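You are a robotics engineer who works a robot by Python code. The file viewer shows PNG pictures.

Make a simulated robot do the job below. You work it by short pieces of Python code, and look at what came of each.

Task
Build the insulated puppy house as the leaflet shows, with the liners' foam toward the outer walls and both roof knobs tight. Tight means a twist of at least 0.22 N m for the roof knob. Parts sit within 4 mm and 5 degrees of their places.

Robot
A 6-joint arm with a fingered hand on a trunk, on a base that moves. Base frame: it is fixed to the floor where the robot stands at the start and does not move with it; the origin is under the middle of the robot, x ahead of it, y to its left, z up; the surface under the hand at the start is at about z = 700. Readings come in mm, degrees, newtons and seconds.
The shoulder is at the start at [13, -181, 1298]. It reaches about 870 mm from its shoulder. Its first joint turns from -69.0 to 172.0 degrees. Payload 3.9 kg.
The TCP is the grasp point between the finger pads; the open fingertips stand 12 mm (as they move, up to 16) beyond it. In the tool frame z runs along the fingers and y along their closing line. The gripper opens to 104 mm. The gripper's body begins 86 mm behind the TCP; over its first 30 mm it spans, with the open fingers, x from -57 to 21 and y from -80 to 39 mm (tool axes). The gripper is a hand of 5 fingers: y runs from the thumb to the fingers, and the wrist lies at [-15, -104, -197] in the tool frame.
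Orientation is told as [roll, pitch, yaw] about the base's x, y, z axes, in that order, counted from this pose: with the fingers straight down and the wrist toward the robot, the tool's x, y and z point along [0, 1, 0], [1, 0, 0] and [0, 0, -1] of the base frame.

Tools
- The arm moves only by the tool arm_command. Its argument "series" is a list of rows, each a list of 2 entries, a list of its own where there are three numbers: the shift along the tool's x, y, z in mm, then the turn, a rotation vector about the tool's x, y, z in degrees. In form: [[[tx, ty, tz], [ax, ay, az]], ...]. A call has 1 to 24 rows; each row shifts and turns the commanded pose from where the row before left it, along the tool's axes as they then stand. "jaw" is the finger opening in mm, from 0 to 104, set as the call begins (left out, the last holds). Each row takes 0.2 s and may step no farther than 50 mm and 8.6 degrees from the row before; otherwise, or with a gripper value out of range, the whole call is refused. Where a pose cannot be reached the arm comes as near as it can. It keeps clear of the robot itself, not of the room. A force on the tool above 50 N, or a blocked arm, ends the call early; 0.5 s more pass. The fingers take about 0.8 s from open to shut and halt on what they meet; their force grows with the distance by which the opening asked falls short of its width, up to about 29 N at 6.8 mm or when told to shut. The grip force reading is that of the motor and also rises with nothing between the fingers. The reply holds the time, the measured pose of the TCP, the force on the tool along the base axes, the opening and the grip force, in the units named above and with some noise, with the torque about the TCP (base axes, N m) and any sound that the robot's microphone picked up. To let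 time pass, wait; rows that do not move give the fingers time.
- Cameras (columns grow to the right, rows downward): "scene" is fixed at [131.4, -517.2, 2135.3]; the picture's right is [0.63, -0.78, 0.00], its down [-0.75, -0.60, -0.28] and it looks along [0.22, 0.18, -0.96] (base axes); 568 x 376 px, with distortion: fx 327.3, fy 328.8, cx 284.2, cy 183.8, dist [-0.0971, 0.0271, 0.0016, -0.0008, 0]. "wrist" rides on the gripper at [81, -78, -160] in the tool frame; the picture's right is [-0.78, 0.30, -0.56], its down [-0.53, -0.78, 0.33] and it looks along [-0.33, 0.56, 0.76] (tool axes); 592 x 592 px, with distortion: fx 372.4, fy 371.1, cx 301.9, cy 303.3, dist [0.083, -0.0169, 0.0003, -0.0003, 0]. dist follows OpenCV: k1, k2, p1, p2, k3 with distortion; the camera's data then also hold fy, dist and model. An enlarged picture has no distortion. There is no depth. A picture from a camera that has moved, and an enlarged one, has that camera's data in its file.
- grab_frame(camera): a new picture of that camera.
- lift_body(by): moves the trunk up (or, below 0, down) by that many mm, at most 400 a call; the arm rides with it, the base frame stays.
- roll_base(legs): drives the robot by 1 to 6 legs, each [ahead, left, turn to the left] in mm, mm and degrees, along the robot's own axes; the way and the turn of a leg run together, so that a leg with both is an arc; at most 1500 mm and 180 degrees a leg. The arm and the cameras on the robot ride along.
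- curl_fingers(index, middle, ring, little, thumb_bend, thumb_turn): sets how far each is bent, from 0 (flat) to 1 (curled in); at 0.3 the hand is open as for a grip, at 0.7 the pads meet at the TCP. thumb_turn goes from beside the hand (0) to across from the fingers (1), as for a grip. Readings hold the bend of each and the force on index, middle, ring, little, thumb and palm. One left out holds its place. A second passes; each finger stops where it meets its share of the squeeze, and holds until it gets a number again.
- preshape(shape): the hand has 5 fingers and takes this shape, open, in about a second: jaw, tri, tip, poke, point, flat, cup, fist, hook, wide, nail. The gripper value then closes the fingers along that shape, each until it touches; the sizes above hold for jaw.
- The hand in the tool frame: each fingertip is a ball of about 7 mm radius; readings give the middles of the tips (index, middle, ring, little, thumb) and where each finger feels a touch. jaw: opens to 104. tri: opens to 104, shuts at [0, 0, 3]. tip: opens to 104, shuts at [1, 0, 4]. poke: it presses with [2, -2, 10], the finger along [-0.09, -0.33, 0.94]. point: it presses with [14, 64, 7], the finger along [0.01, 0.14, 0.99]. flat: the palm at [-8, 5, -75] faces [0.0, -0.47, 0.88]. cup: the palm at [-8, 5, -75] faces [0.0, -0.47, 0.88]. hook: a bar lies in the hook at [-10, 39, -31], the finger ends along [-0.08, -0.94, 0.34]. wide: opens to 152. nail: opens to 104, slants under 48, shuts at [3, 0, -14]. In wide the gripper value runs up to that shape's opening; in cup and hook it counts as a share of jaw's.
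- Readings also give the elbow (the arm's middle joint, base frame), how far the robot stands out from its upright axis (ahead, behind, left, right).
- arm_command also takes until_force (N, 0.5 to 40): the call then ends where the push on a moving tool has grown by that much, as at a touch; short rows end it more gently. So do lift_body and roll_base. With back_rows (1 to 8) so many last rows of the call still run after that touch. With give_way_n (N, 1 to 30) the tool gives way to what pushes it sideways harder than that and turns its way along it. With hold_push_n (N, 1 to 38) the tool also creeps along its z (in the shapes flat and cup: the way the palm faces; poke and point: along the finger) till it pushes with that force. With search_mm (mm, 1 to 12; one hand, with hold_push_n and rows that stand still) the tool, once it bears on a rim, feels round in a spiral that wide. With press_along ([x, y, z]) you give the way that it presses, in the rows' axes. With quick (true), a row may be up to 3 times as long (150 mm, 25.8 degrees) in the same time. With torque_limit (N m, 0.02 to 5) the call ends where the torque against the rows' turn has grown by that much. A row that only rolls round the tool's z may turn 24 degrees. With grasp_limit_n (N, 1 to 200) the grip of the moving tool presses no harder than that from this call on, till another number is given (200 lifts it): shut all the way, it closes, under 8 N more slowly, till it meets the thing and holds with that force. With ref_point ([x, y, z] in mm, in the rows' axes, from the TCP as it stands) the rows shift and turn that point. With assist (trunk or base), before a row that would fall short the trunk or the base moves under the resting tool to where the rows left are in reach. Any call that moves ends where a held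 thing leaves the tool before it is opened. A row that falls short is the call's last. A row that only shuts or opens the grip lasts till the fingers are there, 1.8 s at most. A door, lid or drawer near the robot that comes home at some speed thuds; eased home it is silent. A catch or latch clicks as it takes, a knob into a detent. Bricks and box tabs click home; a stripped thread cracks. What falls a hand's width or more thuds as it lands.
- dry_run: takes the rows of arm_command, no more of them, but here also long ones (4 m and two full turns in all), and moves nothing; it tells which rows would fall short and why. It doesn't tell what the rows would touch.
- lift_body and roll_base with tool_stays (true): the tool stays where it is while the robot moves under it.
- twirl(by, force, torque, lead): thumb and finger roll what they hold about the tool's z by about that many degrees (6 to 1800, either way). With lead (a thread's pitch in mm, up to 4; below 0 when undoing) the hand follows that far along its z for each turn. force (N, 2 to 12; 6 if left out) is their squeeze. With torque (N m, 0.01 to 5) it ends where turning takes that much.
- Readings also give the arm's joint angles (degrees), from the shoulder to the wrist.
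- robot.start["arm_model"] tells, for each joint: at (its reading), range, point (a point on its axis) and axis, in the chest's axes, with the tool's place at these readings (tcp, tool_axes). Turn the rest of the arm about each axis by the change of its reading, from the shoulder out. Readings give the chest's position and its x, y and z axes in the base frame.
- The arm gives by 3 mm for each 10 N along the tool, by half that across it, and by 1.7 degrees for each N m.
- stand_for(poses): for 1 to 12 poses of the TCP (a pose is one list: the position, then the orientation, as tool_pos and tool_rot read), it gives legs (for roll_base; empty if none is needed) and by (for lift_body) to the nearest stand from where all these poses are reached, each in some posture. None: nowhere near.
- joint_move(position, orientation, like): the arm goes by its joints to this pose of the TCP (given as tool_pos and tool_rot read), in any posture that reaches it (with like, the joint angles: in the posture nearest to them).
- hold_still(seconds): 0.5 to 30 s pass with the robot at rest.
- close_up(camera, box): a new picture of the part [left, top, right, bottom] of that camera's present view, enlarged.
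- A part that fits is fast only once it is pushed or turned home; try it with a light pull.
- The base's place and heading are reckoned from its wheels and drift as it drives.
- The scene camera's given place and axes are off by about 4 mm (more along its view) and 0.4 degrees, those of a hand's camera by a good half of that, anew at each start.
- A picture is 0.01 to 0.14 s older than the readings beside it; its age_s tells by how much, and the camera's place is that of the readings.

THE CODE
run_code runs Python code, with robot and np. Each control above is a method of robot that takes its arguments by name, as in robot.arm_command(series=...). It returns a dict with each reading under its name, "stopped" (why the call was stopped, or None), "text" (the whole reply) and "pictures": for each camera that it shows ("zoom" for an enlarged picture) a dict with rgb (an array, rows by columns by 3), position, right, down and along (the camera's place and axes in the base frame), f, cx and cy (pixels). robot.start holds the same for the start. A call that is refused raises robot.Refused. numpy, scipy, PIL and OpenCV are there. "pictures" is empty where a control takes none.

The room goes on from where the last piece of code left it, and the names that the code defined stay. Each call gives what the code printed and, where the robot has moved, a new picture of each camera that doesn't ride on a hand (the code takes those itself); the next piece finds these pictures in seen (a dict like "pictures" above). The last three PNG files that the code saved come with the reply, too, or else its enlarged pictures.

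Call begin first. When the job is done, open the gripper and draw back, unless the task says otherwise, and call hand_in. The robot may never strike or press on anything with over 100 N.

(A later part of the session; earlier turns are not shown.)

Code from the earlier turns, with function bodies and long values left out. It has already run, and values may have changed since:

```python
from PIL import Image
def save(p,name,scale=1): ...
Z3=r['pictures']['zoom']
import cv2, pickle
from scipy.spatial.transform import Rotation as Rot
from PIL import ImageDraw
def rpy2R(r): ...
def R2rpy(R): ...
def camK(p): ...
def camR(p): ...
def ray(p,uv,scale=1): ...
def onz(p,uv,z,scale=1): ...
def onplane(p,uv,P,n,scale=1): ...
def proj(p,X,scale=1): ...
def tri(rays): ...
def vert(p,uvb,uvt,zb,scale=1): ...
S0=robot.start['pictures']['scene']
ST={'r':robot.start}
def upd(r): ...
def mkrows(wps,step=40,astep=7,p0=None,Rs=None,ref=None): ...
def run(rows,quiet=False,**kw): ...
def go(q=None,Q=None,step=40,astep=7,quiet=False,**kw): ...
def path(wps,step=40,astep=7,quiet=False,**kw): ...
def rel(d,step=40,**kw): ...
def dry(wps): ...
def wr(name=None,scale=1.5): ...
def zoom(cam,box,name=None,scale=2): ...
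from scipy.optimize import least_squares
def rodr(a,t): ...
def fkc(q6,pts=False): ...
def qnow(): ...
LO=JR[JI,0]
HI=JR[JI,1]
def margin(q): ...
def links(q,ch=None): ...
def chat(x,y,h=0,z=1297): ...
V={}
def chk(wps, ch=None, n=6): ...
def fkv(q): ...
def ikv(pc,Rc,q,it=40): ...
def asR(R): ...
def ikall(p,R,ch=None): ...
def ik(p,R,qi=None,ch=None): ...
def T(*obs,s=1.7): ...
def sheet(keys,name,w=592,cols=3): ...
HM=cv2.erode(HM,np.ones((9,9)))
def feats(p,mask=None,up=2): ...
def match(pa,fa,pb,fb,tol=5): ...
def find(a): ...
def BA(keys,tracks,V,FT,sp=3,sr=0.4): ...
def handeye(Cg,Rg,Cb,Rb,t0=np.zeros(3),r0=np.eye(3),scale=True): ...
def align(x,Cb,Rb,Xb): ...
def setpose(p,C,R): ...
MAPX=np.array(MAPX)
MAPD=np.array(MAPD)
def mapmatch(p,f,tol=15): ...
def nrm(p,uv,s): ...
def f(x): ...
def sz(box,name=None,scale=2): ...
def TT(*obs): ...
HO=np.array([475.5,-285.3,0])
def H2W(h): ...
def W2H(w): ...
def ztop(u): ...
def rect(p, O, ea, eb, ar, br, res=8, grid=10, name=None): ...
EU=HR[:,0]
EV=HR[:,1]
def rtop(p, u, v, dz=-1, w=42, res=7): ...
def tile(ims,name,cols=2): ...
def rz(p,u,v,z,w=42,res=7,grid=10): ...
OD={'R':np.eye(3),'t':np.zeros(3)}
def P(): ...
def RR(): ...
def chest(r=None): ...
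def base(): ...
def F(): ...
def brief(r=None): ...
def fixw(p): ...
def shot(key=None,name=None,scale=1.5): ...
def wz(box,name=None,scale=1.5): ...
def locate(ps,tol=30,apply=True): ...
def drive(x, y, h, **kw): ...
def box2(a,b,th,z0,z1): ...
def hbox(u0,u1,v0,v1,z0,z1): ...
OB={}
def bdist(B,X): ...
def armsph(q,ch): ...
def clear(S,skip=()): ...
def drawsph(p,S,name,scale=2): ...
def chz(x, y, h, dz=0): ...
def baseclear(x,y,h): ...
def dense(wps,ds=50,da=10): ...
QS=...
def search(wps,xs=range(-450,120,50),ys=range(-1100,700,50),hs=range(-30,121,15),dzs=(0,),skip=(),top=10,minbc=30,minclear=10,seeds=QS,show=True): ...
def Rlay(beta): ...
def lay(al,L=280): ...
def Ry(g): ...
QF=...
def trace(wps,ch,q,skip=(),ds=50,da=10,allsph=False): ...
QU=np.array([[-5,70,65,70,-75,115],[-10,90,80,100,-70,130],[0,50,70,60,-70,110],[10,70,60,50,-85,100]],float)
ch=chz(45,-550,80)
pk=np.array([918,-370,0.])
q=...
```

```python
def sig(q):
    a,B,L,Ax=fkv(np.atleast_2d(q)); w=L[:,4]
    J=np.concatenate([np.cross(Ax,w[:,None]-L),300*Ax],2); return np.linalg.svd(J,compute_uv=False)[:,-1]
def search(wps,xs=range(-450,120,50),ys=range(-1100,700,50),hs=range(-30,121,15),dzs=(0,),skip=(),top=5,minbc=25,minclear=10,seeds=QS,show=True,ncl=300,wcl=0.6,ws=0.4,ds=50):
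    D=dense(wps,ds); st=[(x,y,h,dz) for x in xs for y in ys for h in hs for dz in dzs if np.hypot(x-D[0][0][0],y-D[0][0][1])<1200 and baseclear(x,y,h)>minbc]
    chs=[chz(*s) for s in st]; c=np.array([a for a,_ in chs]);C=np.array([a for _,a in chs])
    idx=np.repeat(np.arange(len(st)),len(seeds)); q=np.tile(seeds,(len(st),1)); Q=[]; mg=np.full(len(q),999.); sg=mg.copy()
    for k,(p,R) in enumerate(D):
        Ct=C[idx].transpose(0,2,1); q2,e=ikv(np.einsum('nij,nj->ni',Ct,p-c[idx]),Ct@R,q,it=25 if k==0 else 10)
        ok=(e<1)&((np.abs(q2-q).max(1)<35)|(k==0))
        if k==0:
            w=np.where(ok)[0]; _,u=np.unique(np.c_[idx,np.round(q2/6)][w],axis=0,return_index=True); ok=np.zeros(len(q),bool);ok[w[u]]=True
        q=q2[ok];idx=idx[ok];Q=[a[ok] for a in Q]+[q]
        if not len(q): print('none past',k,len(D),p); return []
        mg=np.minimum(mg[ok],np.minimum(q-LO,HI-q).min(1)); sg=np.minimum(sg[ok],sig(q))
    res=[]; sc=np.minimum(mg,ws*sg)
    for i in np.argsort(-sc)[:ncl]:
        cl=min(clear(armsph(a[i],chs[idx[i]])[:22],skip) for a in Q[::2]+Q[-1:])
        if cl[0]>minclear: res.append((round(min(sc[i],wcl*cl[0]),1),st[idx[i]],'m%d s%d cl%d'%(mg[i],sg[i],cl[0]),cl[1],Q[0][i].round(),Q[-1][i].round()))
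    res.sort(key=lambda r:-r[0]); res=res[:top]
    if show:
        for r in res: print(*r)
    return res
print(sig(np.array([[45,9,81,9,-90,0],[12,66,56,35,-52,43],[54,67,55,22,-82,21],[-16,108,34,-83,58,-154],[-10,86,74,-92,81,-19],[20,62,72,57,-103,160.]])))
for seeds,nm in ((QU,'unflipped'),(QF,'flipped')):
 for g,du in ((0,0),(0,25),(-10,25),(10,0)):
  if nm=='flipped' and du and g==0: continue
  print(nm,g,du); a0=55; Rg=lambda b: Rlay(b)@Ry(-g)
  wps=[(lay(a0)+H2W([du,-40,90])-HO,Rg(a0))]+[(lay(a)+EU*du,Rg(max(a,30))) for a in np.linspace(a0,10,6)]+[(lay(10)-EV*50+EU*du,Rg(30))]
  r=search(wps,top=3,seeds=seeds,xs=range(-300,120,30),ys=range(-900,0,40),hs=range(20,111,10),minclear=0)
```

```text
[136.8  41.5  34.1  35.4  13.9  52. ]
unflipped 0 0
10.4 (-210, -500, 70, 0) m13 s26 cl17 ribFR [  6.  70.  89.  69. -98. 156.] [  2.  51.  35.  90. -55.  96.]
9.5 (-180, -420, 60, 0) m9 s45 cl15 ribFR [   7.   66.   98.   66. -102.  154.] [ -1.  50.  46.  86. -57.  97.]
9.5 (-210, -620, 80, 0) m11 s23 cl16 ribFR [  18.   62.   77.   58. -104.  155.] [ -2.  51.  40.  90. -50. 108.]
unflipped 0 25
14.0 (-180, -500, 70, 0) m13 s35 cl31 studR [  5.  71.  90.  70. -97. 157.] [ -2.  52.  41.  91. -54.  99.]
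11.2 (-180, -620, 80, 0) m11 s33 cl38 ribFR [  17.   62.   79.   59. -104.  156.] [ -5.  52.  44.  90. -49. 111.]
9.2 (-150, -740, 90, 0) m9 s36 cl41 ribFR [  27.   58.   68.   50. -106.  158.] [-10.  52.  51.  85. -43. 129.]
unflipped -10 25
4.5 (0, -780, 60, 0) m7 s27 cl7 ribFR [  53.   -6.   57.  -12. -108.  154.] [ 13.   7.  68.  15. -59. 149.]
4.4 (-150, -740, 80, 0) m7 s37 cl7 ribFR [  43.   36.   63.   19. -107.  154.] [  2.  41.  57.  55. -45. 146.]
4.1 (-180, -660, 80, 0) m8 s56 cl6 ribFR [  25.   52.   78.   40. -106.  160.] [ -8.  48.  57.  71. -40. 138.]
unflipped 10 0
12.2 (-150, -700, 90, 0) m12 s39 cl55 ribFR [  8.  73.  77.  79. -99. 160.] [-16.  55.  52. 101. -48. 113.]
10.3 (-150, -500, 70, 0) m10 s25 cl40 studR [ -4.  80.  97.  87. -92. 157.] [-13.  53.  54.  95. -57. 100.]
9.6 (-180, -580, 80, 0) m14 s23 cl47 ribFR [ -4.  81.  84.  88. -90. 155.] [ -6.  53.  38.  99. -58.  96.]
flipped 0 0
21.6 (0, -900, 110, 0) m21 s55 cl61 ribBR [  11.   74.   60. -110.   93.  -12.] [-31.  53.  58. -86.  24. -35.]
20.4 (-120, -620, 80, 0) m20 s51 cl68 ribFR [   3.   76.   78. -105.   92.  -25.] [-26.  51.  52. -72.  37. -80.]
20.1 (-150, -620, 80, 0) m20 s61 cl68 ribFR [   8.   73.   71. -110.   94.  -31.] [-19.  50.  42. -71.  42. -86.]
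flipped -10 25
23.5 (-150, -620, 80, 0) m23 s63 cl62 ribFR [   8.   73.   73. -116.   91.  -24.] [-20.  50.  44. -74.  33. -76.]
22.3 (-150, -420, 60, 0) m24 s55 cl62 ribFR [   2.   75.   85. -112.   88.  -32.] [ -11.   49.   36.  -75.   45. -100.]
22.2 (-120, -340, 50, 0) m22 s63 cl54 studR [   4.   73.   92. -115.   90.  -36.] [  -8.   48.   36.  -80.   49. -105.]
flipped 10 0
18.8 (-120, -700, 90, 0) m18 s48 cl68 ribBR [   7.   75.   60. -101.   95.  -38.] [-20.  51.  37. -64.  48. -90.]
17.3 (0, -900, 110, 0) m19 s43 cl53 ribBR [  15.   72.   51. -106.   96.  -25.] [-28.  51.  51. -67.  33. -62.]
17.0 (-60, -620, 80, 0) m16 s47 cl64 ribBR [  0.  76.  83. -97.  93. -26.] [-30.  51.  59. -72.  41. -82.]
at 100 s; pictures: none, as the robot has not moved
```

```python
for g,du,a0,b1 in ((0,25,50,30),(6,15,50,30),(6,25,50,25),(10,15,45,25)):
  print(g,du,a0,b1); Rg=lambda b: Rlay(b)@Ry(-g)
  wps=[(lay(a0)+H2W([du,-40,90])-HO,Rg(a0))]+[(lay(a)+EU*du,Rg(max(a,b1))) for a in np.linspace(a0,10,6)]+[(lay(10)-EV*50+EU*du,Rg(b1))]
  r=search(wps,top=3,seeds=QU,xs=range(-300,0,20),ys=range(-800,-300,25),hs=range(50,101,10),minclear=0)
for pt in (-3,-6,-9):
  print('pick',pt)
  r=search([(pk+[0,0,1040],[0,pt,6]),(pk+[0,0,978],[0,pt,6]),(pk+[0,0,1275],[0,pt,6])],xs=range(0,81,5),ys=range(-600,-300,15),hs=range(50,86,5),dzs=(0,60),top=3,minbc=20)
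```

```text
0 25 50 30
14.1 (-180, -525, 70, 0) m14 s35 cl31 ribFR [ -2.  75.  90.  76. -85. 157.] [  1.  50.  41.  86. -54. 102.]
13.8 (-160, -675, 80, 0) m13 s40 cl34 studR [  19.   58.   80.   57. -100.  158.] [ -2.  48.  50.  78. -49. 122.]
13.7 (-180, -550, 70, 0) m17 s34 cl25 studR [ 11.  63.  87.  64. -97. 154.] [  4.  48.  41.  82. -55. 105.]
6 15 50 30
15.2 (-160, -550, 70, 0) m15 s48 cl30 studR [  8.  66.  90.  72. -97. 154.] [ -1.  49.  48.  84. -58. 105.]
14.9 (-160, -650, 80, 0) m15 s37 cl42 studR [ 11.  66.  82.  70. -96. 157.] [ -3.  50.  47.  86. -53. 112.]
13.4 (-140, -675, 80, 0) m13 s52 cl39 studR [  16.   60.   83.   64. -102.  158.] [ -5.  49.  55.  81. -52. 120.]
6 25 50 25
15.6 (-140, -550, 70, 0) m15 s50 cl35 studR [  5.  68.  93.  74. -95. 156.] [ -4.  50.  48.  93. -55.  99.]
14.3 (-120, -450, 60, 0) m14 s42 cl24 studR [ -1.  71. 102.  77. -92. 155.] [ -3.  49.  50.  90. -60.  93.]
12.7 (-140, -650, 80, 0) m12 s43 cl47 studR [  8.  67.  85.  72. -95. 159.] [ -6.  51.  49.  95. -50. 107.]
10 15 45 25
18.0 (-120, -475, 60, 0) m19 s45 cl40 studR [ -3.  72. 100.  82. -86. 149.] [  1.  47.  50.  86. -64.  93.]
17.3 (-120, -600, 70, 0) m17 s60 cl49 studR [  7.  62.  94.  73. -94. 155.] [ -2.  46.  55.  85. -57. 106.]
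17.0 (-140, -575, 70, 0) m20 s42 cl50 studR [  2.  69.  91.  79. -88. 152.] [  2.  47.  45.  88. -60.  97.]
pick -3
13.9 (35, -450, 70, 0) m31 s34 cl77 foam [ 25.  60.  50.  30. -58.  36.] [ 67.  60.  46.  11. -84.  16.]
13.7 (45, -525, 75, 0) m30 s34 cl77 foam [ 27.  59.  49.  25. -60.  41.] [ 68.  59.  45.   7. -84.  21.]
13.2 (45, -510, 75, 0) m29 s32 cl77 foam [ 20.  62.  52.  29. -59.  44.] [ 64.  61.  49.  11. -86.  22.]
pick -6
17.1 (40, -495, 70, 60) m31 s42 cl77 foam [ 31.  59.  57.  23. -65.  39.] [ 85.  51.  38.  -5. -83.  13.]
16.5 (35, -465, 70, 0) m32 s41 cl77 foam [ 23.  59.  52.  26. -56.  40.] [ 62.  60.  51.  13. -83.  20.]
16.4 (45, -540, 75, 60) m31 s41 cl77 foam [ 27.  62.  57.  25. -66.  44.] [ 84.  54.  38.  -7. -83.  16.]
pick -9
20.1 (40, -510, 70, 60) m32 s50 cl77 foam [ 31.  57.  58.  19. -64.  41.] [ 80.  51.  43.  -4. -82.  16.]
19.9 (40, -495, 70, 60) m31 s49 cl77 foam [ 26.  60.  61.  23. -63.  44.] [ 77.  53.  46.  -1. -84.  16.]
19.6 (40, -495, 70, 0) m33 s49 cl77 foam [ 25.  55.  54.  18. -56.  44.] [ 59.  58.  55.  11. -82.  24.]
at 100 s; pictures: none, as the robot has not moved
```

```python
def jaw(o,n=3,**kw):
    r=upd(robot.arm_command(series=[[[0,0,0],[0,0,0]]]*n,jaw=o,**kw)); return r
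def hand(): r=ST['r']; print('open',r['opening'],'g',r['grasp_force'],'bend',r['bend'],'ff',r['finger forces'],'tips',r['fingertips'],{k:r[k] for k in r if 'touch' in k})
for o in (70,50,30,20,10,0):
    jaw(o); hand()
jaw(20)
# lay the hand on its side toward the scene camera
Rside=np.array([[0,0,1],[1,0,0],[0,1,0.]]).T; Rside=Rot.from_euler('z',0,degrees=True).as_matrix()@Rside
print(np.linalg.det(Rside)); chk([([-100,-50,1200],Rside)])
```

```text
open 72.6 g 0.1 bend [0.43, 0.43, 0.43, 0.44, 0.42, 0.99] ff [0.0, 0.0, 0.0, 0.0, 0.0, 0.0] tips [[5.6, 42.2, 3.6], [-11.1, 41.9, 4.2], [-26.5, 43.3, -0.3], [-42.8, 44.5, -12.6], [0.0, -42.9, 3.1]] {}
open 49.4 g 0.0 bend [0.51, 0.51, 0.51, 0.51, 0.52, 1.0] ff [0.1, 0.1, 0.0, 0.1, 0.0, 0.0] tips [[6.3, 31.9, 3.1], [-11.2, 32.6, 3.6], [-27.9, 33.3, 0.2], [-42.8, 34.7, -12.1], [-0.1, -32.7, 3.2]] {}
open 30.3 g 0.2 bend [0.59, 0.58, 0.58, 0.58, 0.58, 1.0] ff [0.0, 0.1, 0.1, 0.0, 0.0, 0.0] tips [[6.5, 22.5, 4.1], [-10.6, 22.9, 4.2], [-27.6, 22.7, -0.5], [-42.9, 23.7, -11.9], [0.0, -22.4, 3.7]] {}
open 19.9 g 0.1 bend [0.63, 0.62, 0.62, 0.62, 0.62, 1.0] ff [0.0, 0.0, 0.0, 0.1, 0.0, 0.1] tips [[6.0, 16.7, 4.0], [-10.8, 17.2, 3.8], [-26.1, 18.7, -0.2], [-43.0, 20.0, -12.1], [0.0, -16.8, 2.4]] {}
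open 10.3 g 0.1 bend [0.66, 0.66, 0.66, 0.66, 0.66, 1.0] ff [0.0, 0.0, 0.1, 0.1, 0.0, 0.1] tips [[6.3, 12.0, 4.4], [-11.0, 12.5, 3.7], [-27.2, 14.0, -0.1], [-42.2, 13.8, -11.4], [-0.1, -12.9, 2.9]] {}
open 0.0 g 28.7 bend [0.71, 0.71, 0.71, 0.71, 0.73, 1.0] ff [0.0, 0.0, 0.0, 0.0, 0.0, 0.1] tips [[5.5, 1.3, 2.6], [-10.5, 2.8, 3.6], [-27.3, 4.1, 0.2], [-42.0, 6.3, -12.2], [-0.9, 1.7, -0.1]] {}
1.0
[-100.  -50. 1200.] [90.  0.  0.] q [  8.6  -2.8 109.6 -47.6 -36.9 128.2] margin 20 err 0 elbow [-300.6 -493.5 1030.1]
at 111 s; pictures: scene
```

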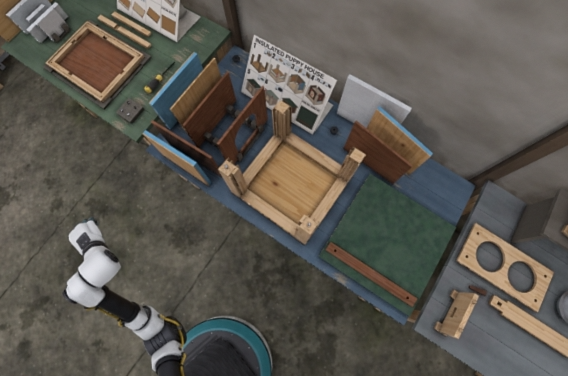

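```python
go([0,-120,1200],Rside)
def toolview(name=None,x=8,box=75):
    c=proj(S0,P()-RR()[:,2]*70)[0]; z=sz([c[0]-box/1.2,c[1]-box/1.5,c[0]+box/1.2,c[1]+box/1.5]); R=RR()
    return rect(z,P()+R[:,0]*x,R[:,2],-R[:,1],(-170,40),(-90,110),res=2.8,grid=20,name=name)
ims=[toolview()]
jaw(70); ims.append(toolview())
upd(robot.preshape(shape='tri')); jaw(8); hand(); ims.append(toolview())
upd(robot.preshape(shape='wide')); hand(); jaw(8); hand(); ims.append(toolview())
tile(ims,'a.png')
upd(robot.preshape(shape='jaw'))
```

```text
t 115.1 W [   1.5 -121.1 1198.7] H [-464.4  189.9 1198.7] rpy [90.2 -0.1  0.2] F [-0.4  0.4 -0.1] M [0.03, -0.01, 0.01] open 19.2 g 0.1  
open 6.6 g 0.0 bend [0.67, 0.67, 0.95, 0.97, 0.67, 1.0] ff [0.0, 0.0, 0.0, 0.1, 0.0, 0.0] tips [[9.6, 9.8, 4.1], [-9.3, 10.8, 4.8], [-24.4, -7.5, -55.8], [-37.7, -8.5, -61.4], [0.2, -10.4, 3.0]] {}
open 147.5 g 0.0 bend [0.15, 0.17, 0.2, 0.13, 0.0, 1.0] ff [0.0, 0.0, 0.0, 0.0, 0.0, 0.0] tips [[6.9, 80.4, -14.1], [-10.3, 80.7, -11.8], [-27.8, 75.7, -12.0], [-46.7, 70.1, -30.1], [-0.8, -82.2, -13.1]] {}
open 6.8 g 0.0 bend [0.69, 0.68, 0.67, 0.67, 0.68, 1.0] ff [0.0, 0.1, 0.0, 0.1, 0.0, 0.0] tips [[5.9, 8.7, 2.7], [-11.0, 10.2, 4.3], [-27.7, 12.2, 0.5], [-42.5, 14.5, -11.6], [0.3, -7.5, 1.8]] {}
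at 126 s; pictures: scene, a.png
```

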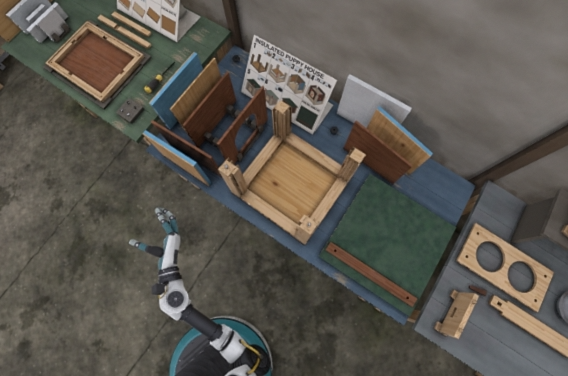

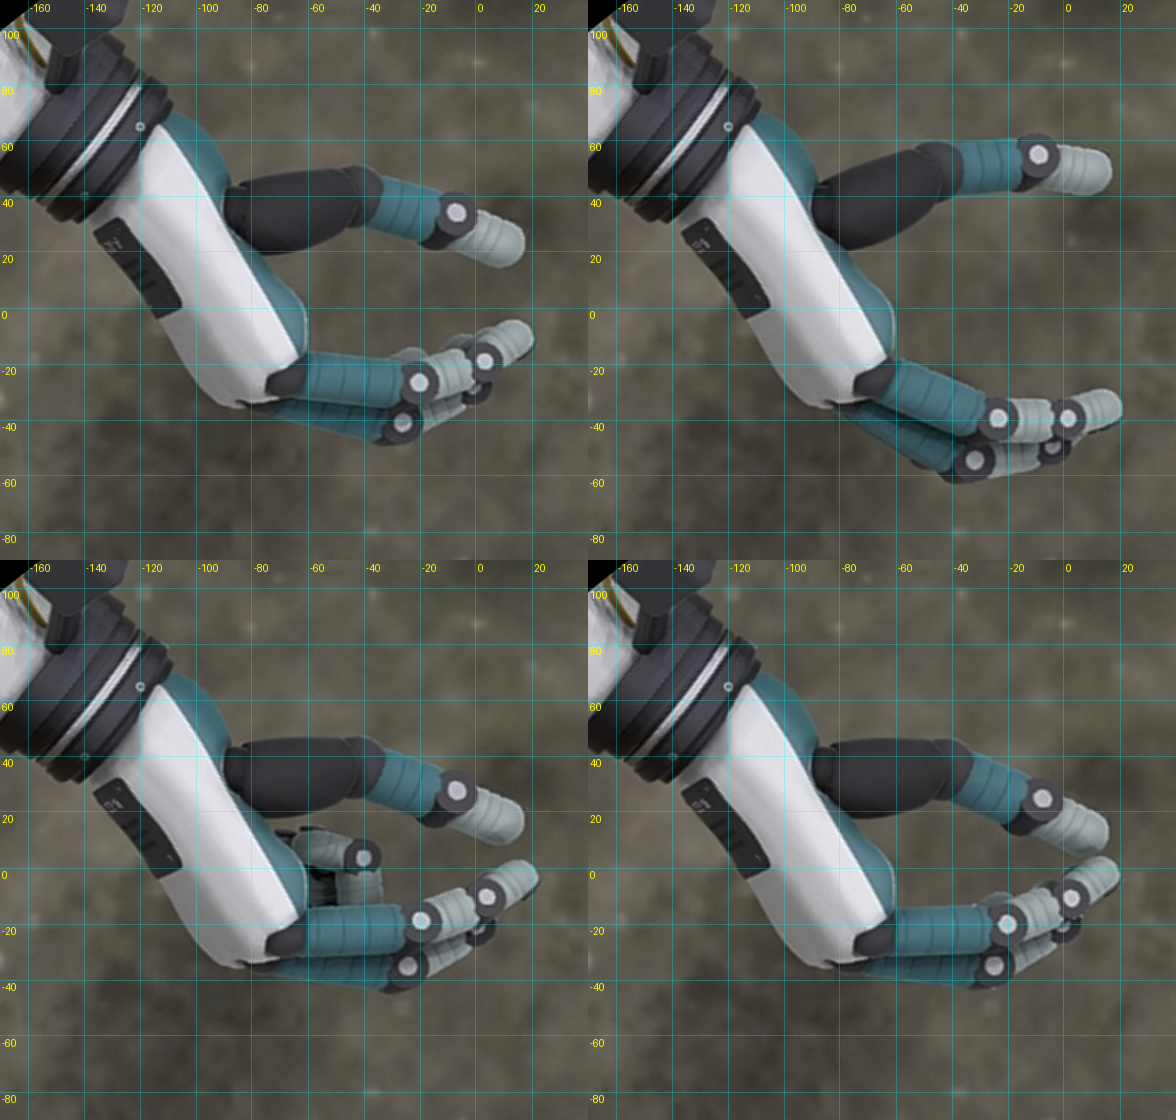

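```python
def tr(wps,skip=(),ds=80,da=15,allsph=True,q=None,ch=None):
    return trace([(P(),RR())]+list(wps),ch or chest(),qnow() if q is None else q,skip,ds,da,allsph)
def okpath(wps,skip=(),ds=30,da=7,ch=None,verbose=True):
    ch=ch or chest(); q=qnow(); mg=999;em=0;cl=(1e9,'',0);sg=1e9;dq=0
    for p,R in dense([(P(),RR())]+list(wps),ds,da):
        q2,e=ik(p,R,q,ch); dq=max(dq,np.abs(q2-q).max()); q=q2; mg=min(mg,margin(q));em=max(em,e);cl=min(cl,clear(armsph(q,ch),skip));sg=min(sg,sig(q)[0])
    if verbose: print('  check: margin %.0f err %.0f sig %.0f dq %.0f'%(mg,em,sg,dq),'clear %.0f %s %d'%cl,'q',q.round())
    return em<4 and cl[0]>3
def safe(wps,skip=(),step=40,astep=7,**kw):
    wps=[(P() if p is None else p,RR() if R is None else R) for p,R in wps]
    if not okpath(wps,skip): raise Exception('path not ok')
    return path(wps,step,astep,**kw)
drive(-480,-490,70)
GF=6
Rpk=rpy2R([0,-5,6])@Ry(-GF)
b=base(); hov=np.array([900,-360,1130])+[b[0]-38,b[1]+490,0]
safe([([60,-100,1180],[20,-15,50]),(hov,Rpk)],jaw=50)
```

```text
t 129.6 W [  62.8 -143.1 1201.6] H [-404.3  164.5 1201.6] rpy [90.2 -0.1 -8.6] F [-0.8  0.5  0.6] M [0.05, 0.02, 0.0] open 98.0 g 0.1  
base [-481.8 -491.2   70.1] stands out [537.0, 320.0, 295.0, 472.0]
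  check: margin 19 err 0 sig 40 dq 11 clear 141 studR 29 q [ 35.  57.  62.  15. -77.  37.]
t 135.0 W [ 380.6 -358.2 1131.6] H [ -98.8  -67.6 1131.6] rpy [-6.1 -4.9  6. ] F [0.  0.3 0.2] M [0.02, -0.03, 0.0] open 50.6 g 0.1
at 135 s; pictures: scene
```

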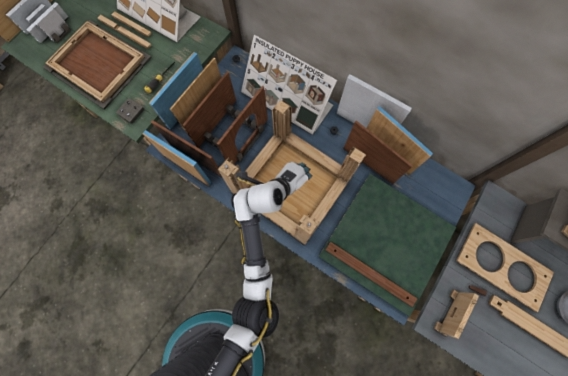

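```python
cv2.fillPoly(HM,[np.array([(240,300),(330,250),(420,330),(300,480),(200,450)])],0)
locate([shot()],tol=45); print(base())
def drivechk(x,y):
    b=base(); c,C=chest(); m=(1e9,)
    for t in np.linspace(0,1,12):
        d=np.r_[(np.array([x,y])-b[:2])*t,0]; m=min(m,clear(armsph(qnow(),(c+d,C))))
    print('drive clear %.0f %s %d'%m,'base clear %.0f'%min(baseclear(*(b[:2]+(np.array([x,y])-b[:2])*t),b[2]) for t in np.linspace(0,1,8))); return m[0]
assert drivechk(-40,-490)>20
drive(-40,-490,70)
locate([shot('k1','a.png',1.5)],tol=45); print(base(),P())
z=sz([170,190,390,376],'b.png')
```

```text
matches [171]
shift [-3.3  7.9] yaw 0.76 sd [0.9 1.  1.4] res 0.23 rest [ 0.   0.  -0.6 -0.6 -0.9 -0.1]
[-482.  -493.7   70.8]
drive clear 85 studR 6 base clear 100
t 138.8 W [ 813.8 -360.  1129.4] H [ 333.7  -93.1 1129.4] rpy [-6.1 -5.2  5.8] F [0.4 0.4 0.2] M [-0.01, -0.01, 0.03] open 50.6 g 0.0  
base [ -42.9 -495.    70.1] stands out [460.0, 312.0, 285.0, 828.0]
Traceback (most recent call last):
  File "code49", line 11, in <module>
    locate([shot('k1','a.png',1.5)],tol=45); print(base(),P())
    ~~~~~~^^^^^^^^^^^^^^^^^^^^^^^^^^^^^^^^^
  File "code25", line 31, in locate
    f=feats(p,HM if 'dist' in p else None); m=mapmatch(p,f,tol); obs.append((f['n'][m[:,0]],MAPX[m[:,1]]))
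                                                                             ~~~~~~^^^^^^^^
IndexError: arrays used as indices must be of integer (or boolean) type
at 139 s; pictures: scene, a.png
```

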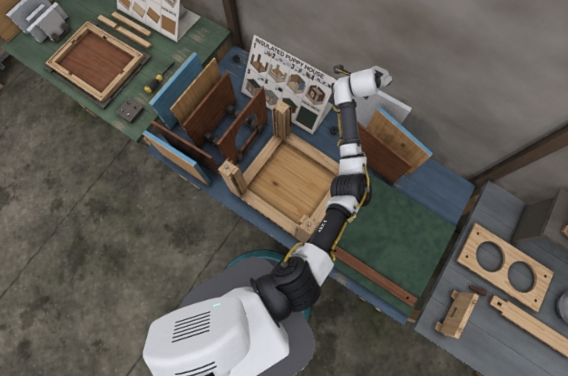

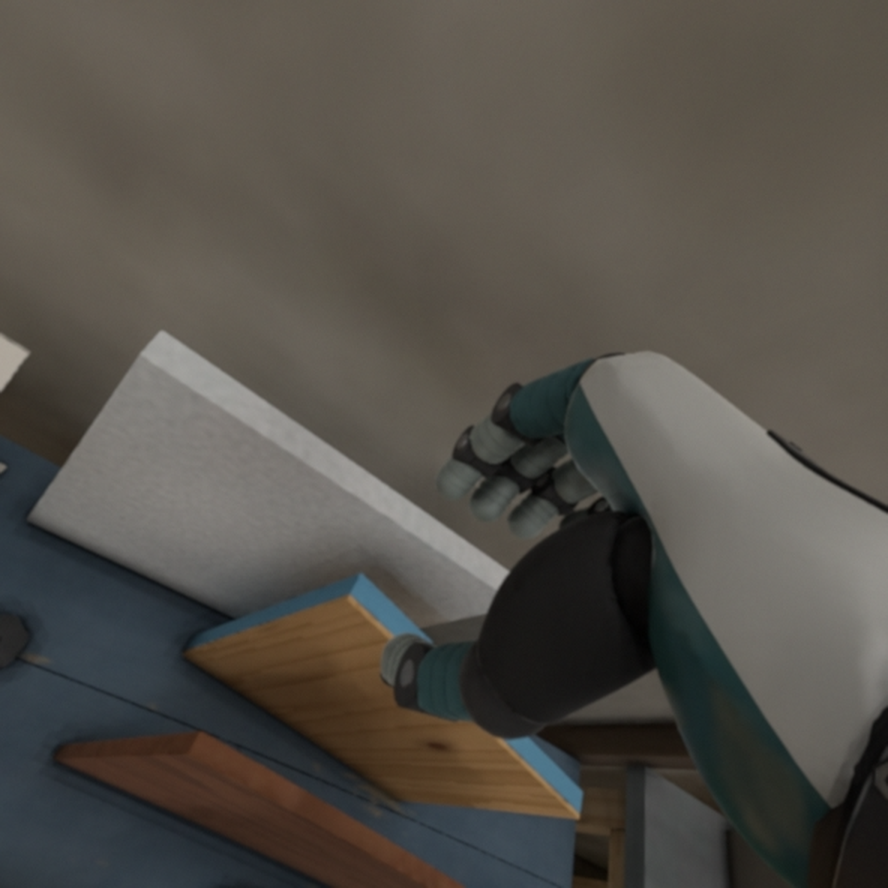

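```python
def mapmatch(p,f,tol=15):
    m=cv2.BFMatcher().knnMatch(f['de'],MAPD,k=12); out=[]
    for c in m:
        a=c[0]; b=next((x for x in c[1:] if np.linalg.norm(MAPX[x.trainIdx]-MAPX[a.trainIdx])>3),c[-1])
        if a.distance<0.8*b.distance:
            o,v=ray(p,f['uv'][a.queryIdx])
            if np.linalg.norm(np.cross(MAPX[a.trainIdx]-o,v))<tol: out.append((a.queryIdx,a.trainIdx))
    return np.array(out,int).reshape(-1,2)
def mlocate(p,pts,s=1.5,apply=True,yawsd=6,ps=()):
    setpose(p,OD['R']@p['odo'][0]+OD['t'],OD['R']@p['odo'][1])
    N=np.array([nrm(p,uv,s) for uv,X in pts]);X=np.array([X for uv,X in pts],float); m=p['position'].copy(); Rc=camR(p)
    def f(x):
        G=Rot.from_rotvec([0,0,x[2]/1000]).as_matrix(); C=m+[x[0],x[1],0]+x[3:6]; R=G@Rc@Rot.from_rotvec(x[6:9]/1000).as_matrix()
        Xc=(X-C)@R; return np.r_[((Xc[:,:2]/Xc[:,2:]-N)*Xc[:,2:]).ravel()/0.8,x[2]/yawsd,x[3:6]/0.7,x[6:9]/1.2]
    so=least_squares(f,np.zeros(9),loss='soft_l1');x=so.x
    print('shift',x[:2],'yaw %.2f'%np.degrees(x[2]/1000),'res',so.fun[:2*len(X)]*0.8,'rest',x[3:])
    if apply:
        G=Rot.from_rotvec([0,0,x[2]/1000]).as_matrix(); setpose(p,m+[x[0],x[1],0]+x[3:6],G@Rc@Rot.from_rotvec(x[6:9]/1000).as_matrix())
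        OD['R']=G@OD['R']; OD['t']=G@(OD['t']-m)+m+[x[0],x[1],0]
def corners(B): return np.array([B[0]+B[1]@(B[2]*[a,b,c]) for a in(-1,1) for b in(-1,1) for c in(-1,1)])
EDG=[(i,j) for i in range(8) for j in range(i+1,8) if bin(i^j).count('1')==1]
def overlay(p,items,name=None,scale=2,col=(255,0,0)):
    im=Image.fromarray(p['rgb'].astype(np.uint8)).resize((int(p['rgb'].shape[1]*scale),int(p['rgb'].shape[0]*scale)),Image.LANCZOS);D=ImageDraw.Draw(im)
    for B in items:
        if isinstance(B,str): B=OB[B]
        c=corners(B) if isinstance(B,tuple) else B
        for i,j in EDG:
            X=np.linspace(c[i],c[j],25); Xc=(X-p['position'])@camR(p); ok=(Xc[:,2]>20)&(np.hypot(Xc[:,0],Xc[:,1])<1.35*Xc[:,2])
            if ok.sum()>1: D.line([tuple(a) for a in proj(p,X[ok],scale)],fill=col,width=1)
    if name: im.save(name)
    return im
k=V['k1']
mlocate(k,[((140,355),(893.5,-230.6,1000.5)),((162,329),(913.3,-227.9,1000.5)),((27,519),(893.9,-231.6,700)),((30,352),(877.5,-194.7,965.5)),((54,759),(764.3,-364.3,700))])
print(base(),P())
TT((k,(348,598),1.5),(Z3,(539,258),2));TT((k,(361,572),1.5),(Z3,(555,238),2));TT((k,(578,820),1.5),(Z3,(873,549),2));TT((k,(583,793),1.5),(Z3,(892,526),2));TT((k,(190,757),1.5),(Z3,(402,337),2));TT((k,(200,732),1.5),(Z3,(409,326),2))
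z=sz([170,190,390,376],'b.png'); overlay(k,['foam','LR','WR','table'],'a.png',1.5)
```

```text
shift [6.2 2.9] yaw 0.09 res [ 0.2 -0.3 -0.  -0.1  1.   1.3 -1.6  0.5 -0.2 -1.1] rest [-0.   0.  -0.2  0.1  0.4 -0.2]
[ -36.3 -493.3   70.2] [ 820.2 -357.  1129.4]
   [ 866.  -399.8  973.4] [0.6, 0.6]
   [ 884.7 -399.7  973.3] [0.7, 0.7]
   [ 851.9 -679.6  934.7] [1.3, 1.3]
   [ 871.7 -680.5  935.9] [0.8, 0.8]
   [ 761.8 -364.1  978.6] [0.7, 0.7]
   [ 771.9 -362.8  976.7] [0.5, 0.5]
at 139 s; pictures: b.png, a.png
```

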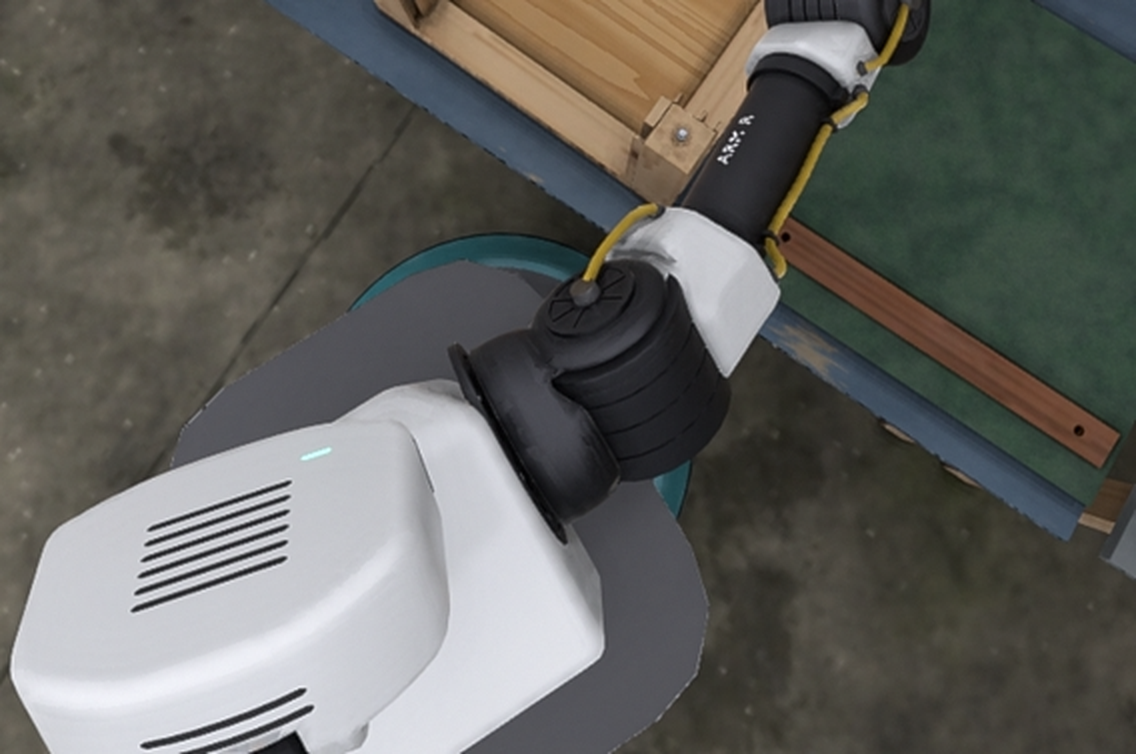

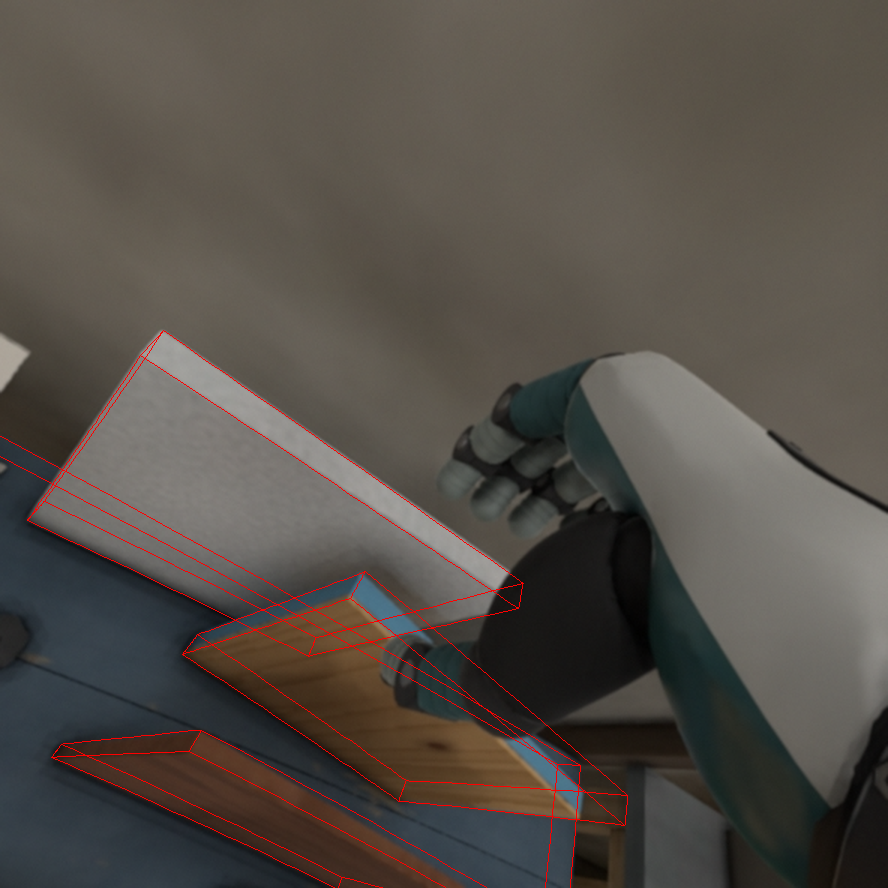

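```python
for uv in [(465,259),(520,272),(660,490),(692,545),(708,610),(697,680)]:
    X=onz(z,uv,1110,2); print(X,'gap %.0f'%bdist(OB['table'],np.array([[X[0],X[1],680]]))[0])
OB['wall']=box2([1000,900],[1170,-1100],200,0,2500)
print(baseclear(35,-490,70)); drivechk(35,-490)
drive(35,-490,70.2)
safe([([905,-362,1060],Rpk)],until_force=6)
k=shot('k2','a.png',1.5); overlay(k,['foam','LR','WR'],'a.png',1.5)
```

```text
[ 125.6 -399.6 1110. ] gap 112
[ 144.8 -439.5 1110. ] gap 97
[  87.8 -621.6 1110. ] gap 170
[  72.7 -663.1 1110. ] gap 188
[  45.3 -698.6 1110. ] gap 219
[   4.  -720.1 1110. ] gap 262
24.64686143019196
drive clear 72 wall 33 base clear 25
t 142.6 W [ 881.2 -354.9 1130. ] H [ 401.3  -91.7 1130. ] rpy [-6.2 -5.1  5.9] F [-0.9  0.5  0.4] M [0.0, 0.0, 0.0] open 50.6 g 0.0 STOP: stopped in leg 1: the robot was blocked (the scanner: something stands in the base's way); the commanded pose is now the measured one
   !! stops so far: 1
   !! stopped in leg 1: the robot was blocked (the scanner: something stands in the base's way); the commanded pose is now the measured one
base [  29.1 -492.1   70.3] stands out [460.0, 310.0, 284.0, 829.0]
  check: margin 39 err 0 sig 48 dq 7 clear 58 wall 33 q [ 40.  52.  43.  10. -62.  33.]
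t 146.8 W [ 906.8 -362.8 1061. ] H [ 426.4 -100.9 1061. ] rpy [-6.1 -5.2  5.9] F [-0.1 -0.2 -0.6] M [0.04, 0.02, -0.01] open 50.6 g 0.0  
   !! stops so far: 1
at 147 s; pictures: scene, a.png
```

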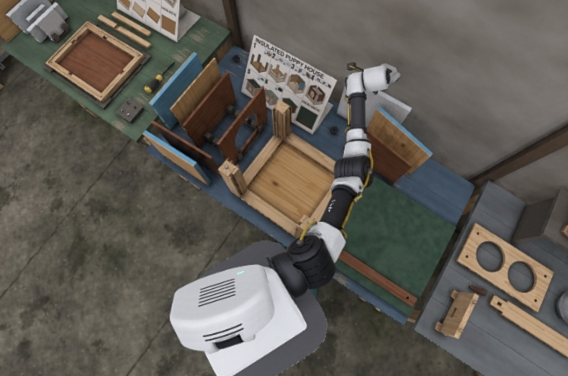

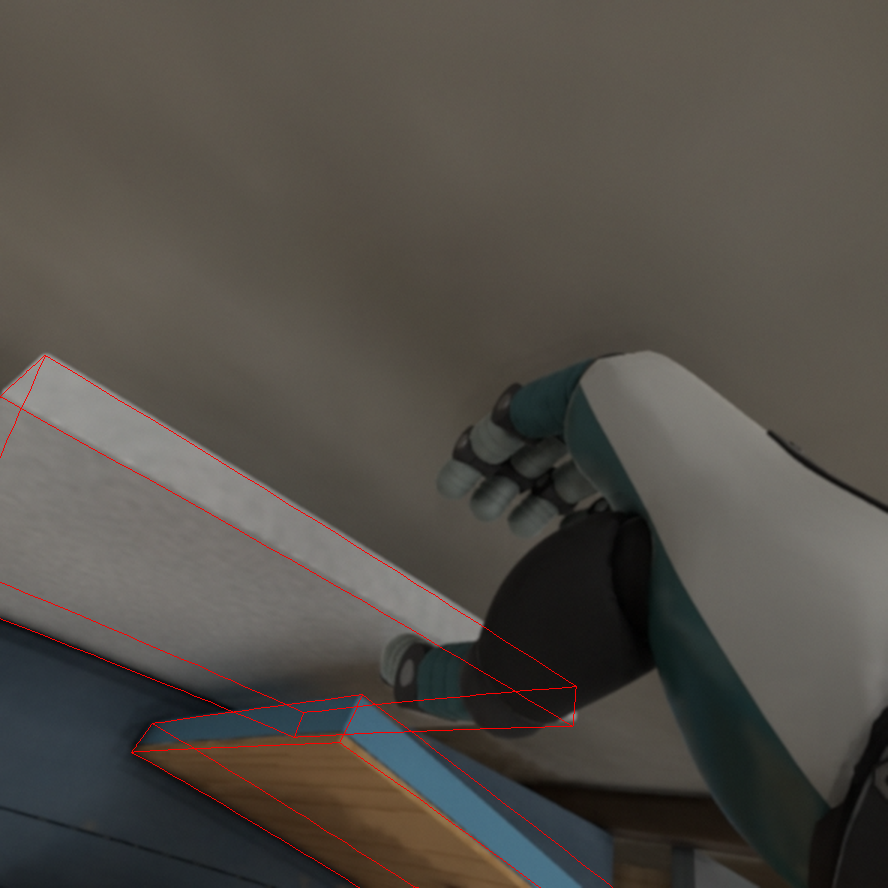

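```python
def brief(r=None):
    r=r or ST['r']
    print('t',r['time_s'],'W',P(),'H',W2H(P()),'rpy',R2rpy(RR()),'F',F(),'M',r['moment'],'open',r['opening'],'g',r['grasp_force'],'STOP:' if r['stopped'] else '',r['stopped'] or '')
    known=('time_s','tool_pos','tool_rot','wrist_force','moment','opening','grasp_force','shape','bend','finger forces','fingertips','joint angles','elbow','trunk travel','robot x','stands out','chest ','joints allow','stops so far','stopped')
    for l in r['text'].split('\n'):
        if l and not l.startswith(known): print('   !!',l)
g=np.array([916.7,-355,973])
okpath([(g+[0,0,60],Rpk),(g,Rpk),(g+[0,0,300],Rpk)],skip=('foam',))
safe([(g+[0,0,55],Rpk)],skip=('foam',),until_force=4)
safe([(g,Rpk)],skip=('foam',),until_force=3,step=15)
k=shot('k3'); overlay(k,['foam','LR'],'a.png',1.5); z=sz([320,50,430,150],'b.png')
```

```text
check: margin 0 err 350 sig 2 dq 31 clear -14 wall 32 q [116.  48.   2. -40. -55.  24.]
  check: margin 19 err 0 sig 16 dq 14 clear 45 wall 33 q [ 54.  47.  21.   1. -49.  29.]
t 149.5 W [ 913.4 -357.  1028. ] H [ 433.3  -95.5 1028. ] rpy [-5.9 -4.7  5.8] F [ 0.3 -1.  -0.6] M [-0.03, -0.02, -0.01] open 50.6 g 0.0  
  check: margin 1 err 108 sig 6 dq 24 clear 49 wall 33 q [ 52.  45.  15.   1. -41.  31.]
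Traceback (most recent call last):
  File "code52", line 11, in <module>
    safe([(g,Rpk)],skip=('foam',),until_force=3,step=15)
    ~~~~^^^^^^^^^^^^^^^^^^^^^^^^^^^^^^^^^^^^^^^^^^^^^^^^
  File "code48", line 12, in safe
    if not okpath(wps,skip): raise Exception('path not ok')
                             ^^^^^^^^^^^^^^^^^^^^^^^^^^^^^^
Exception: path not ok
at 150 s; pictures: scene
```

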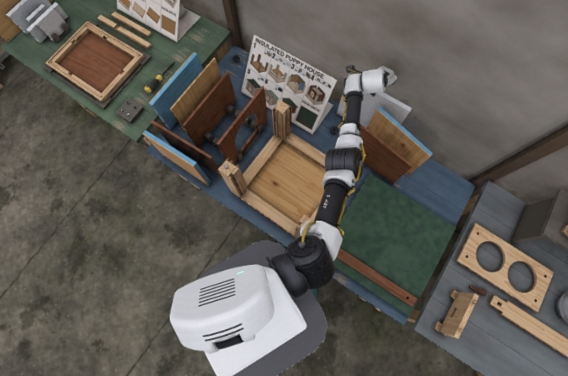

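```python
b=base(); print(chest()[0],chz(*b)[0],qnow())
for yy,gm in ((-355,6),(-365,6),(-365,3)):
  g=np.array([903.5+(-yy-230)/279*29.5,yy,973]); Rk=rpy2R([0,-5,6])@Ry(-gm)
  for dz in (0,60,120):
    out=[]
    for zz in (0,60,150,220,300):
        q,e=ik(g+[0,0,zz],Rk,np.array([40,52,50,10,-62,33.]),chz(*b,dz)); out.append('%d:q3=%.0f s%.0f e%.0f'%(zz,q[2],sig(q)[0],e))
    print(yy,gm,dz,out)
```

```text
[  18.1 -518.1 1351.4] [  24.1 -521.1 1352. ] [ 47.8  48.2  29.7   4.6 -53.6  30.9]
-355 6 0 ['0:q3=29 s30 e19', '60:q3=31 s32 e0', '150:q3=42 s46 e0', '220:q3=42 s45 e0', '300:q3=31 s35 e0']
-355 6 60 ['0:q3=32 s34 e0', '60:q3=41 s45 e0', '150:q3=43 s47 e0', '220:q3=37 s41 e0', '300:q3=6 s0 e0']
-355 6 120 ['0:q3=48 s51 e0', '60:q3=50 s51 e0', '150:q3=44 s47 e0', '220:q3=31 s36 e0', '300:q3=21 s26 e42']
-365 6 0 ['0:q3=2 s16 e15', '60:q3=33 s35 e0', '150:q3=44 s47 e0', '220:q3=43 s46 e0', '300:q3=33 s37 e0']
-365 6 60 ['0:q3=35 s37 e0', '60:q3=43 s46 e0', '150:q3=45 s47 e0', '220:q3=39 s42 e0', '300:q3=15 s13 e0']
-365 6 120 ['0:q3=49 s50 e0', '60:q3=51 s50 e0', '150:q3=46 s47 e0', '220:q3=33 s37 e0', '300:q3=2 s2 e12']
-365 3 0 ['0:q3=20 s13 e9', '60:q3=36 s38 e0', '150:q3=46 s47 e0', '220:q3=46 s46 e0', '300:q3=36 s39 e0']
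-365 3 60 ['0:q3=38 s39 e0', '60:q3=46 s47 e0', '150:q3=48 s47 e0', '220:q3=41 s43 e0', '300:q3=20 s19 e0']
-365 3 120 ['0:q3=51 s50 e0', '60:q3=53 s49 e0', '150:q3=48 s47 e0', '220:q3=35 s38 e0', '300:q3=3 s4 e27']
at 150 s; pictures: none, as the robot has not moved
```

```python
safe([(P()+[-5,0,100],None)])
upd(robot.lift_body(by=-80)); brief(); print(chest()[0])
g=np.array([903.5+130/279*29.5,-360,973])
safe([(g+[0,0,50],Rpk)],skip=('foam',),until_force=4)
k=shot('k3'); overlay(k,['foam','LR'],'a.png',1.5)
```

```text
check: margin 25 err 0 sig 25 dq 7 clear 49 wall 33 q [ 49.  53.  44.   8. -70.  28.]
t 150.6 W [ 908.1 -356.2 1130.2] H [ 428.1  -94.4 1130.2] rpy [-5.9 -4.7  5.8] F [-0.1 -0.1  0.1] M [0.0, -0.01, 0.0] open 50.6 g 0.0  
t 152.2 W [ 906.6 -356.3 1049.7] H [ 426.6  -94.4 1049.7] rpy [-5.9 -4.8  5.8] F [ 1.1  0.4 -0.4] M [-0.01, 0.02, -0.01] open 50.6 g 0.1  
[  19.2 -513.2 1271.8]
  check: margin 38 err 0 sig 42 dq 8 clear 45 wall 33 q [ 49.  53.  40.   8. -65.  28.]
t 154.3 W [ 919.6 -360.2 1021.8] H [ 439.3  -99.1 1021.8] rpy [-6.1 -4.8  6.3] F [ 0.   0.7 -0.2] M [0.0, 0.01, -0.05] open 50.6 g 0.0
at 154 s; pictures: scene, a.png
```

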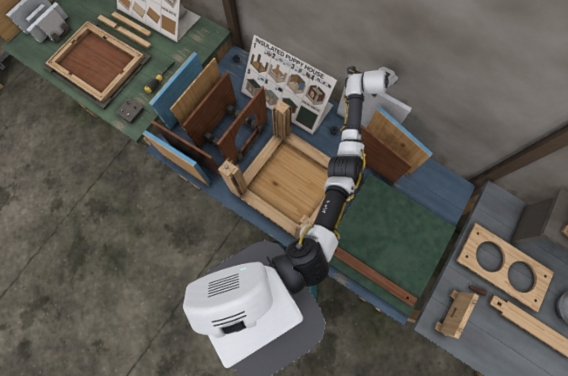

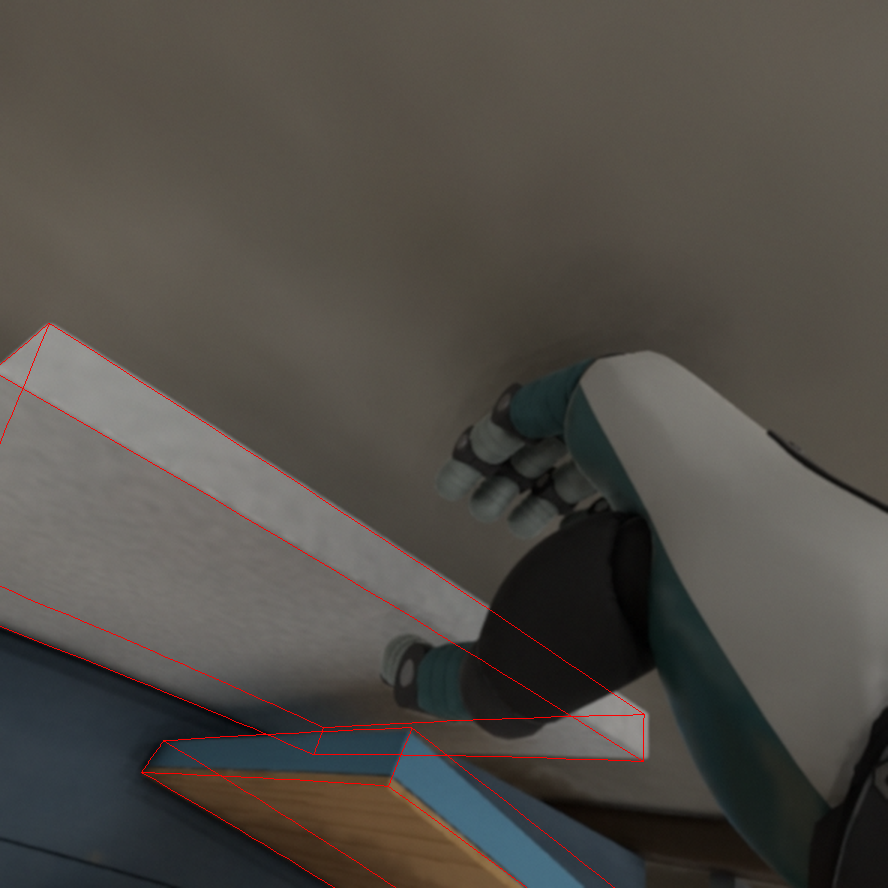

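```python
safe([(g,Rpk)],skip=('foam',),until_force=3,step=15)
jaw(32); brief()
jaw(0,n=6,grasp_limit_n=10); brief(); hand()
k=shot('k4'); overlay(k,['foam','LR'],'a.png',1.5)
```

```text
check: margin 32 err 0 sig 35 dq 3 clear 41 LR 29 q [ 48.  50.  34.   7. -57.  30.]
t 156.8 W [ 917.7 -359.2  971.4] H [437.5 -98.  971.4] rpy [-5.9 -5.2  5.9] F [-0.1 -0.6  0.1] M [0.01, 0.03, 0.0] open 50.6 g 0.0  
t 158.6 W [ 917.7 -358.8  971. ] H [437.5 -97.6 971. ] rpy [-6.  -5.2  5.9] F [ 0.2  0.3 -0.8] M [0.01, 0.04, 0.0] open 32.8 g 0.1  
   !! mean force: [-0.02, 0.11, -0.04]
t 160.5 W [ 917.6 -358.8  970.9] H [437.4 -97.5 970.9] rpy [-5.9 -5.   6. ] F [-0.1  1.  -0.2] M [0.01, 0.03, 0.0] open 15.2 g 9.9  
   !! mean force: [0.05, 0.17, -0.04]
   !! touch: [[6.6, 10.5, 4.1], [-11.5, 8.9, 4.1], [-26.1, 7.7, -1.2], -, [0.7, -10.0, 2.8]]
open 15.2 g 9.9 bend [0.64, 0.65, 0.65, 0.67, 0.64, 1.0] ff [5.9, 2.9, 0.6, 0.2, 9.6, 0.0] tips [[5.6, 16.1, 3.7], [-11.0, 13.9, 4.6], [-27.1, 12.9, 0.1], [-42.6, 14.3, -12.8], [1.4, -15.9, 2.7]] {'touch': [[6.6, 10.5, 4.1], [-11.5, 8.9, 4.1], [-26.1, 7.7, -1.2], None, [0.7, -10.0, 2.8]]}
at 161 s; pictures: scene, a.png
```

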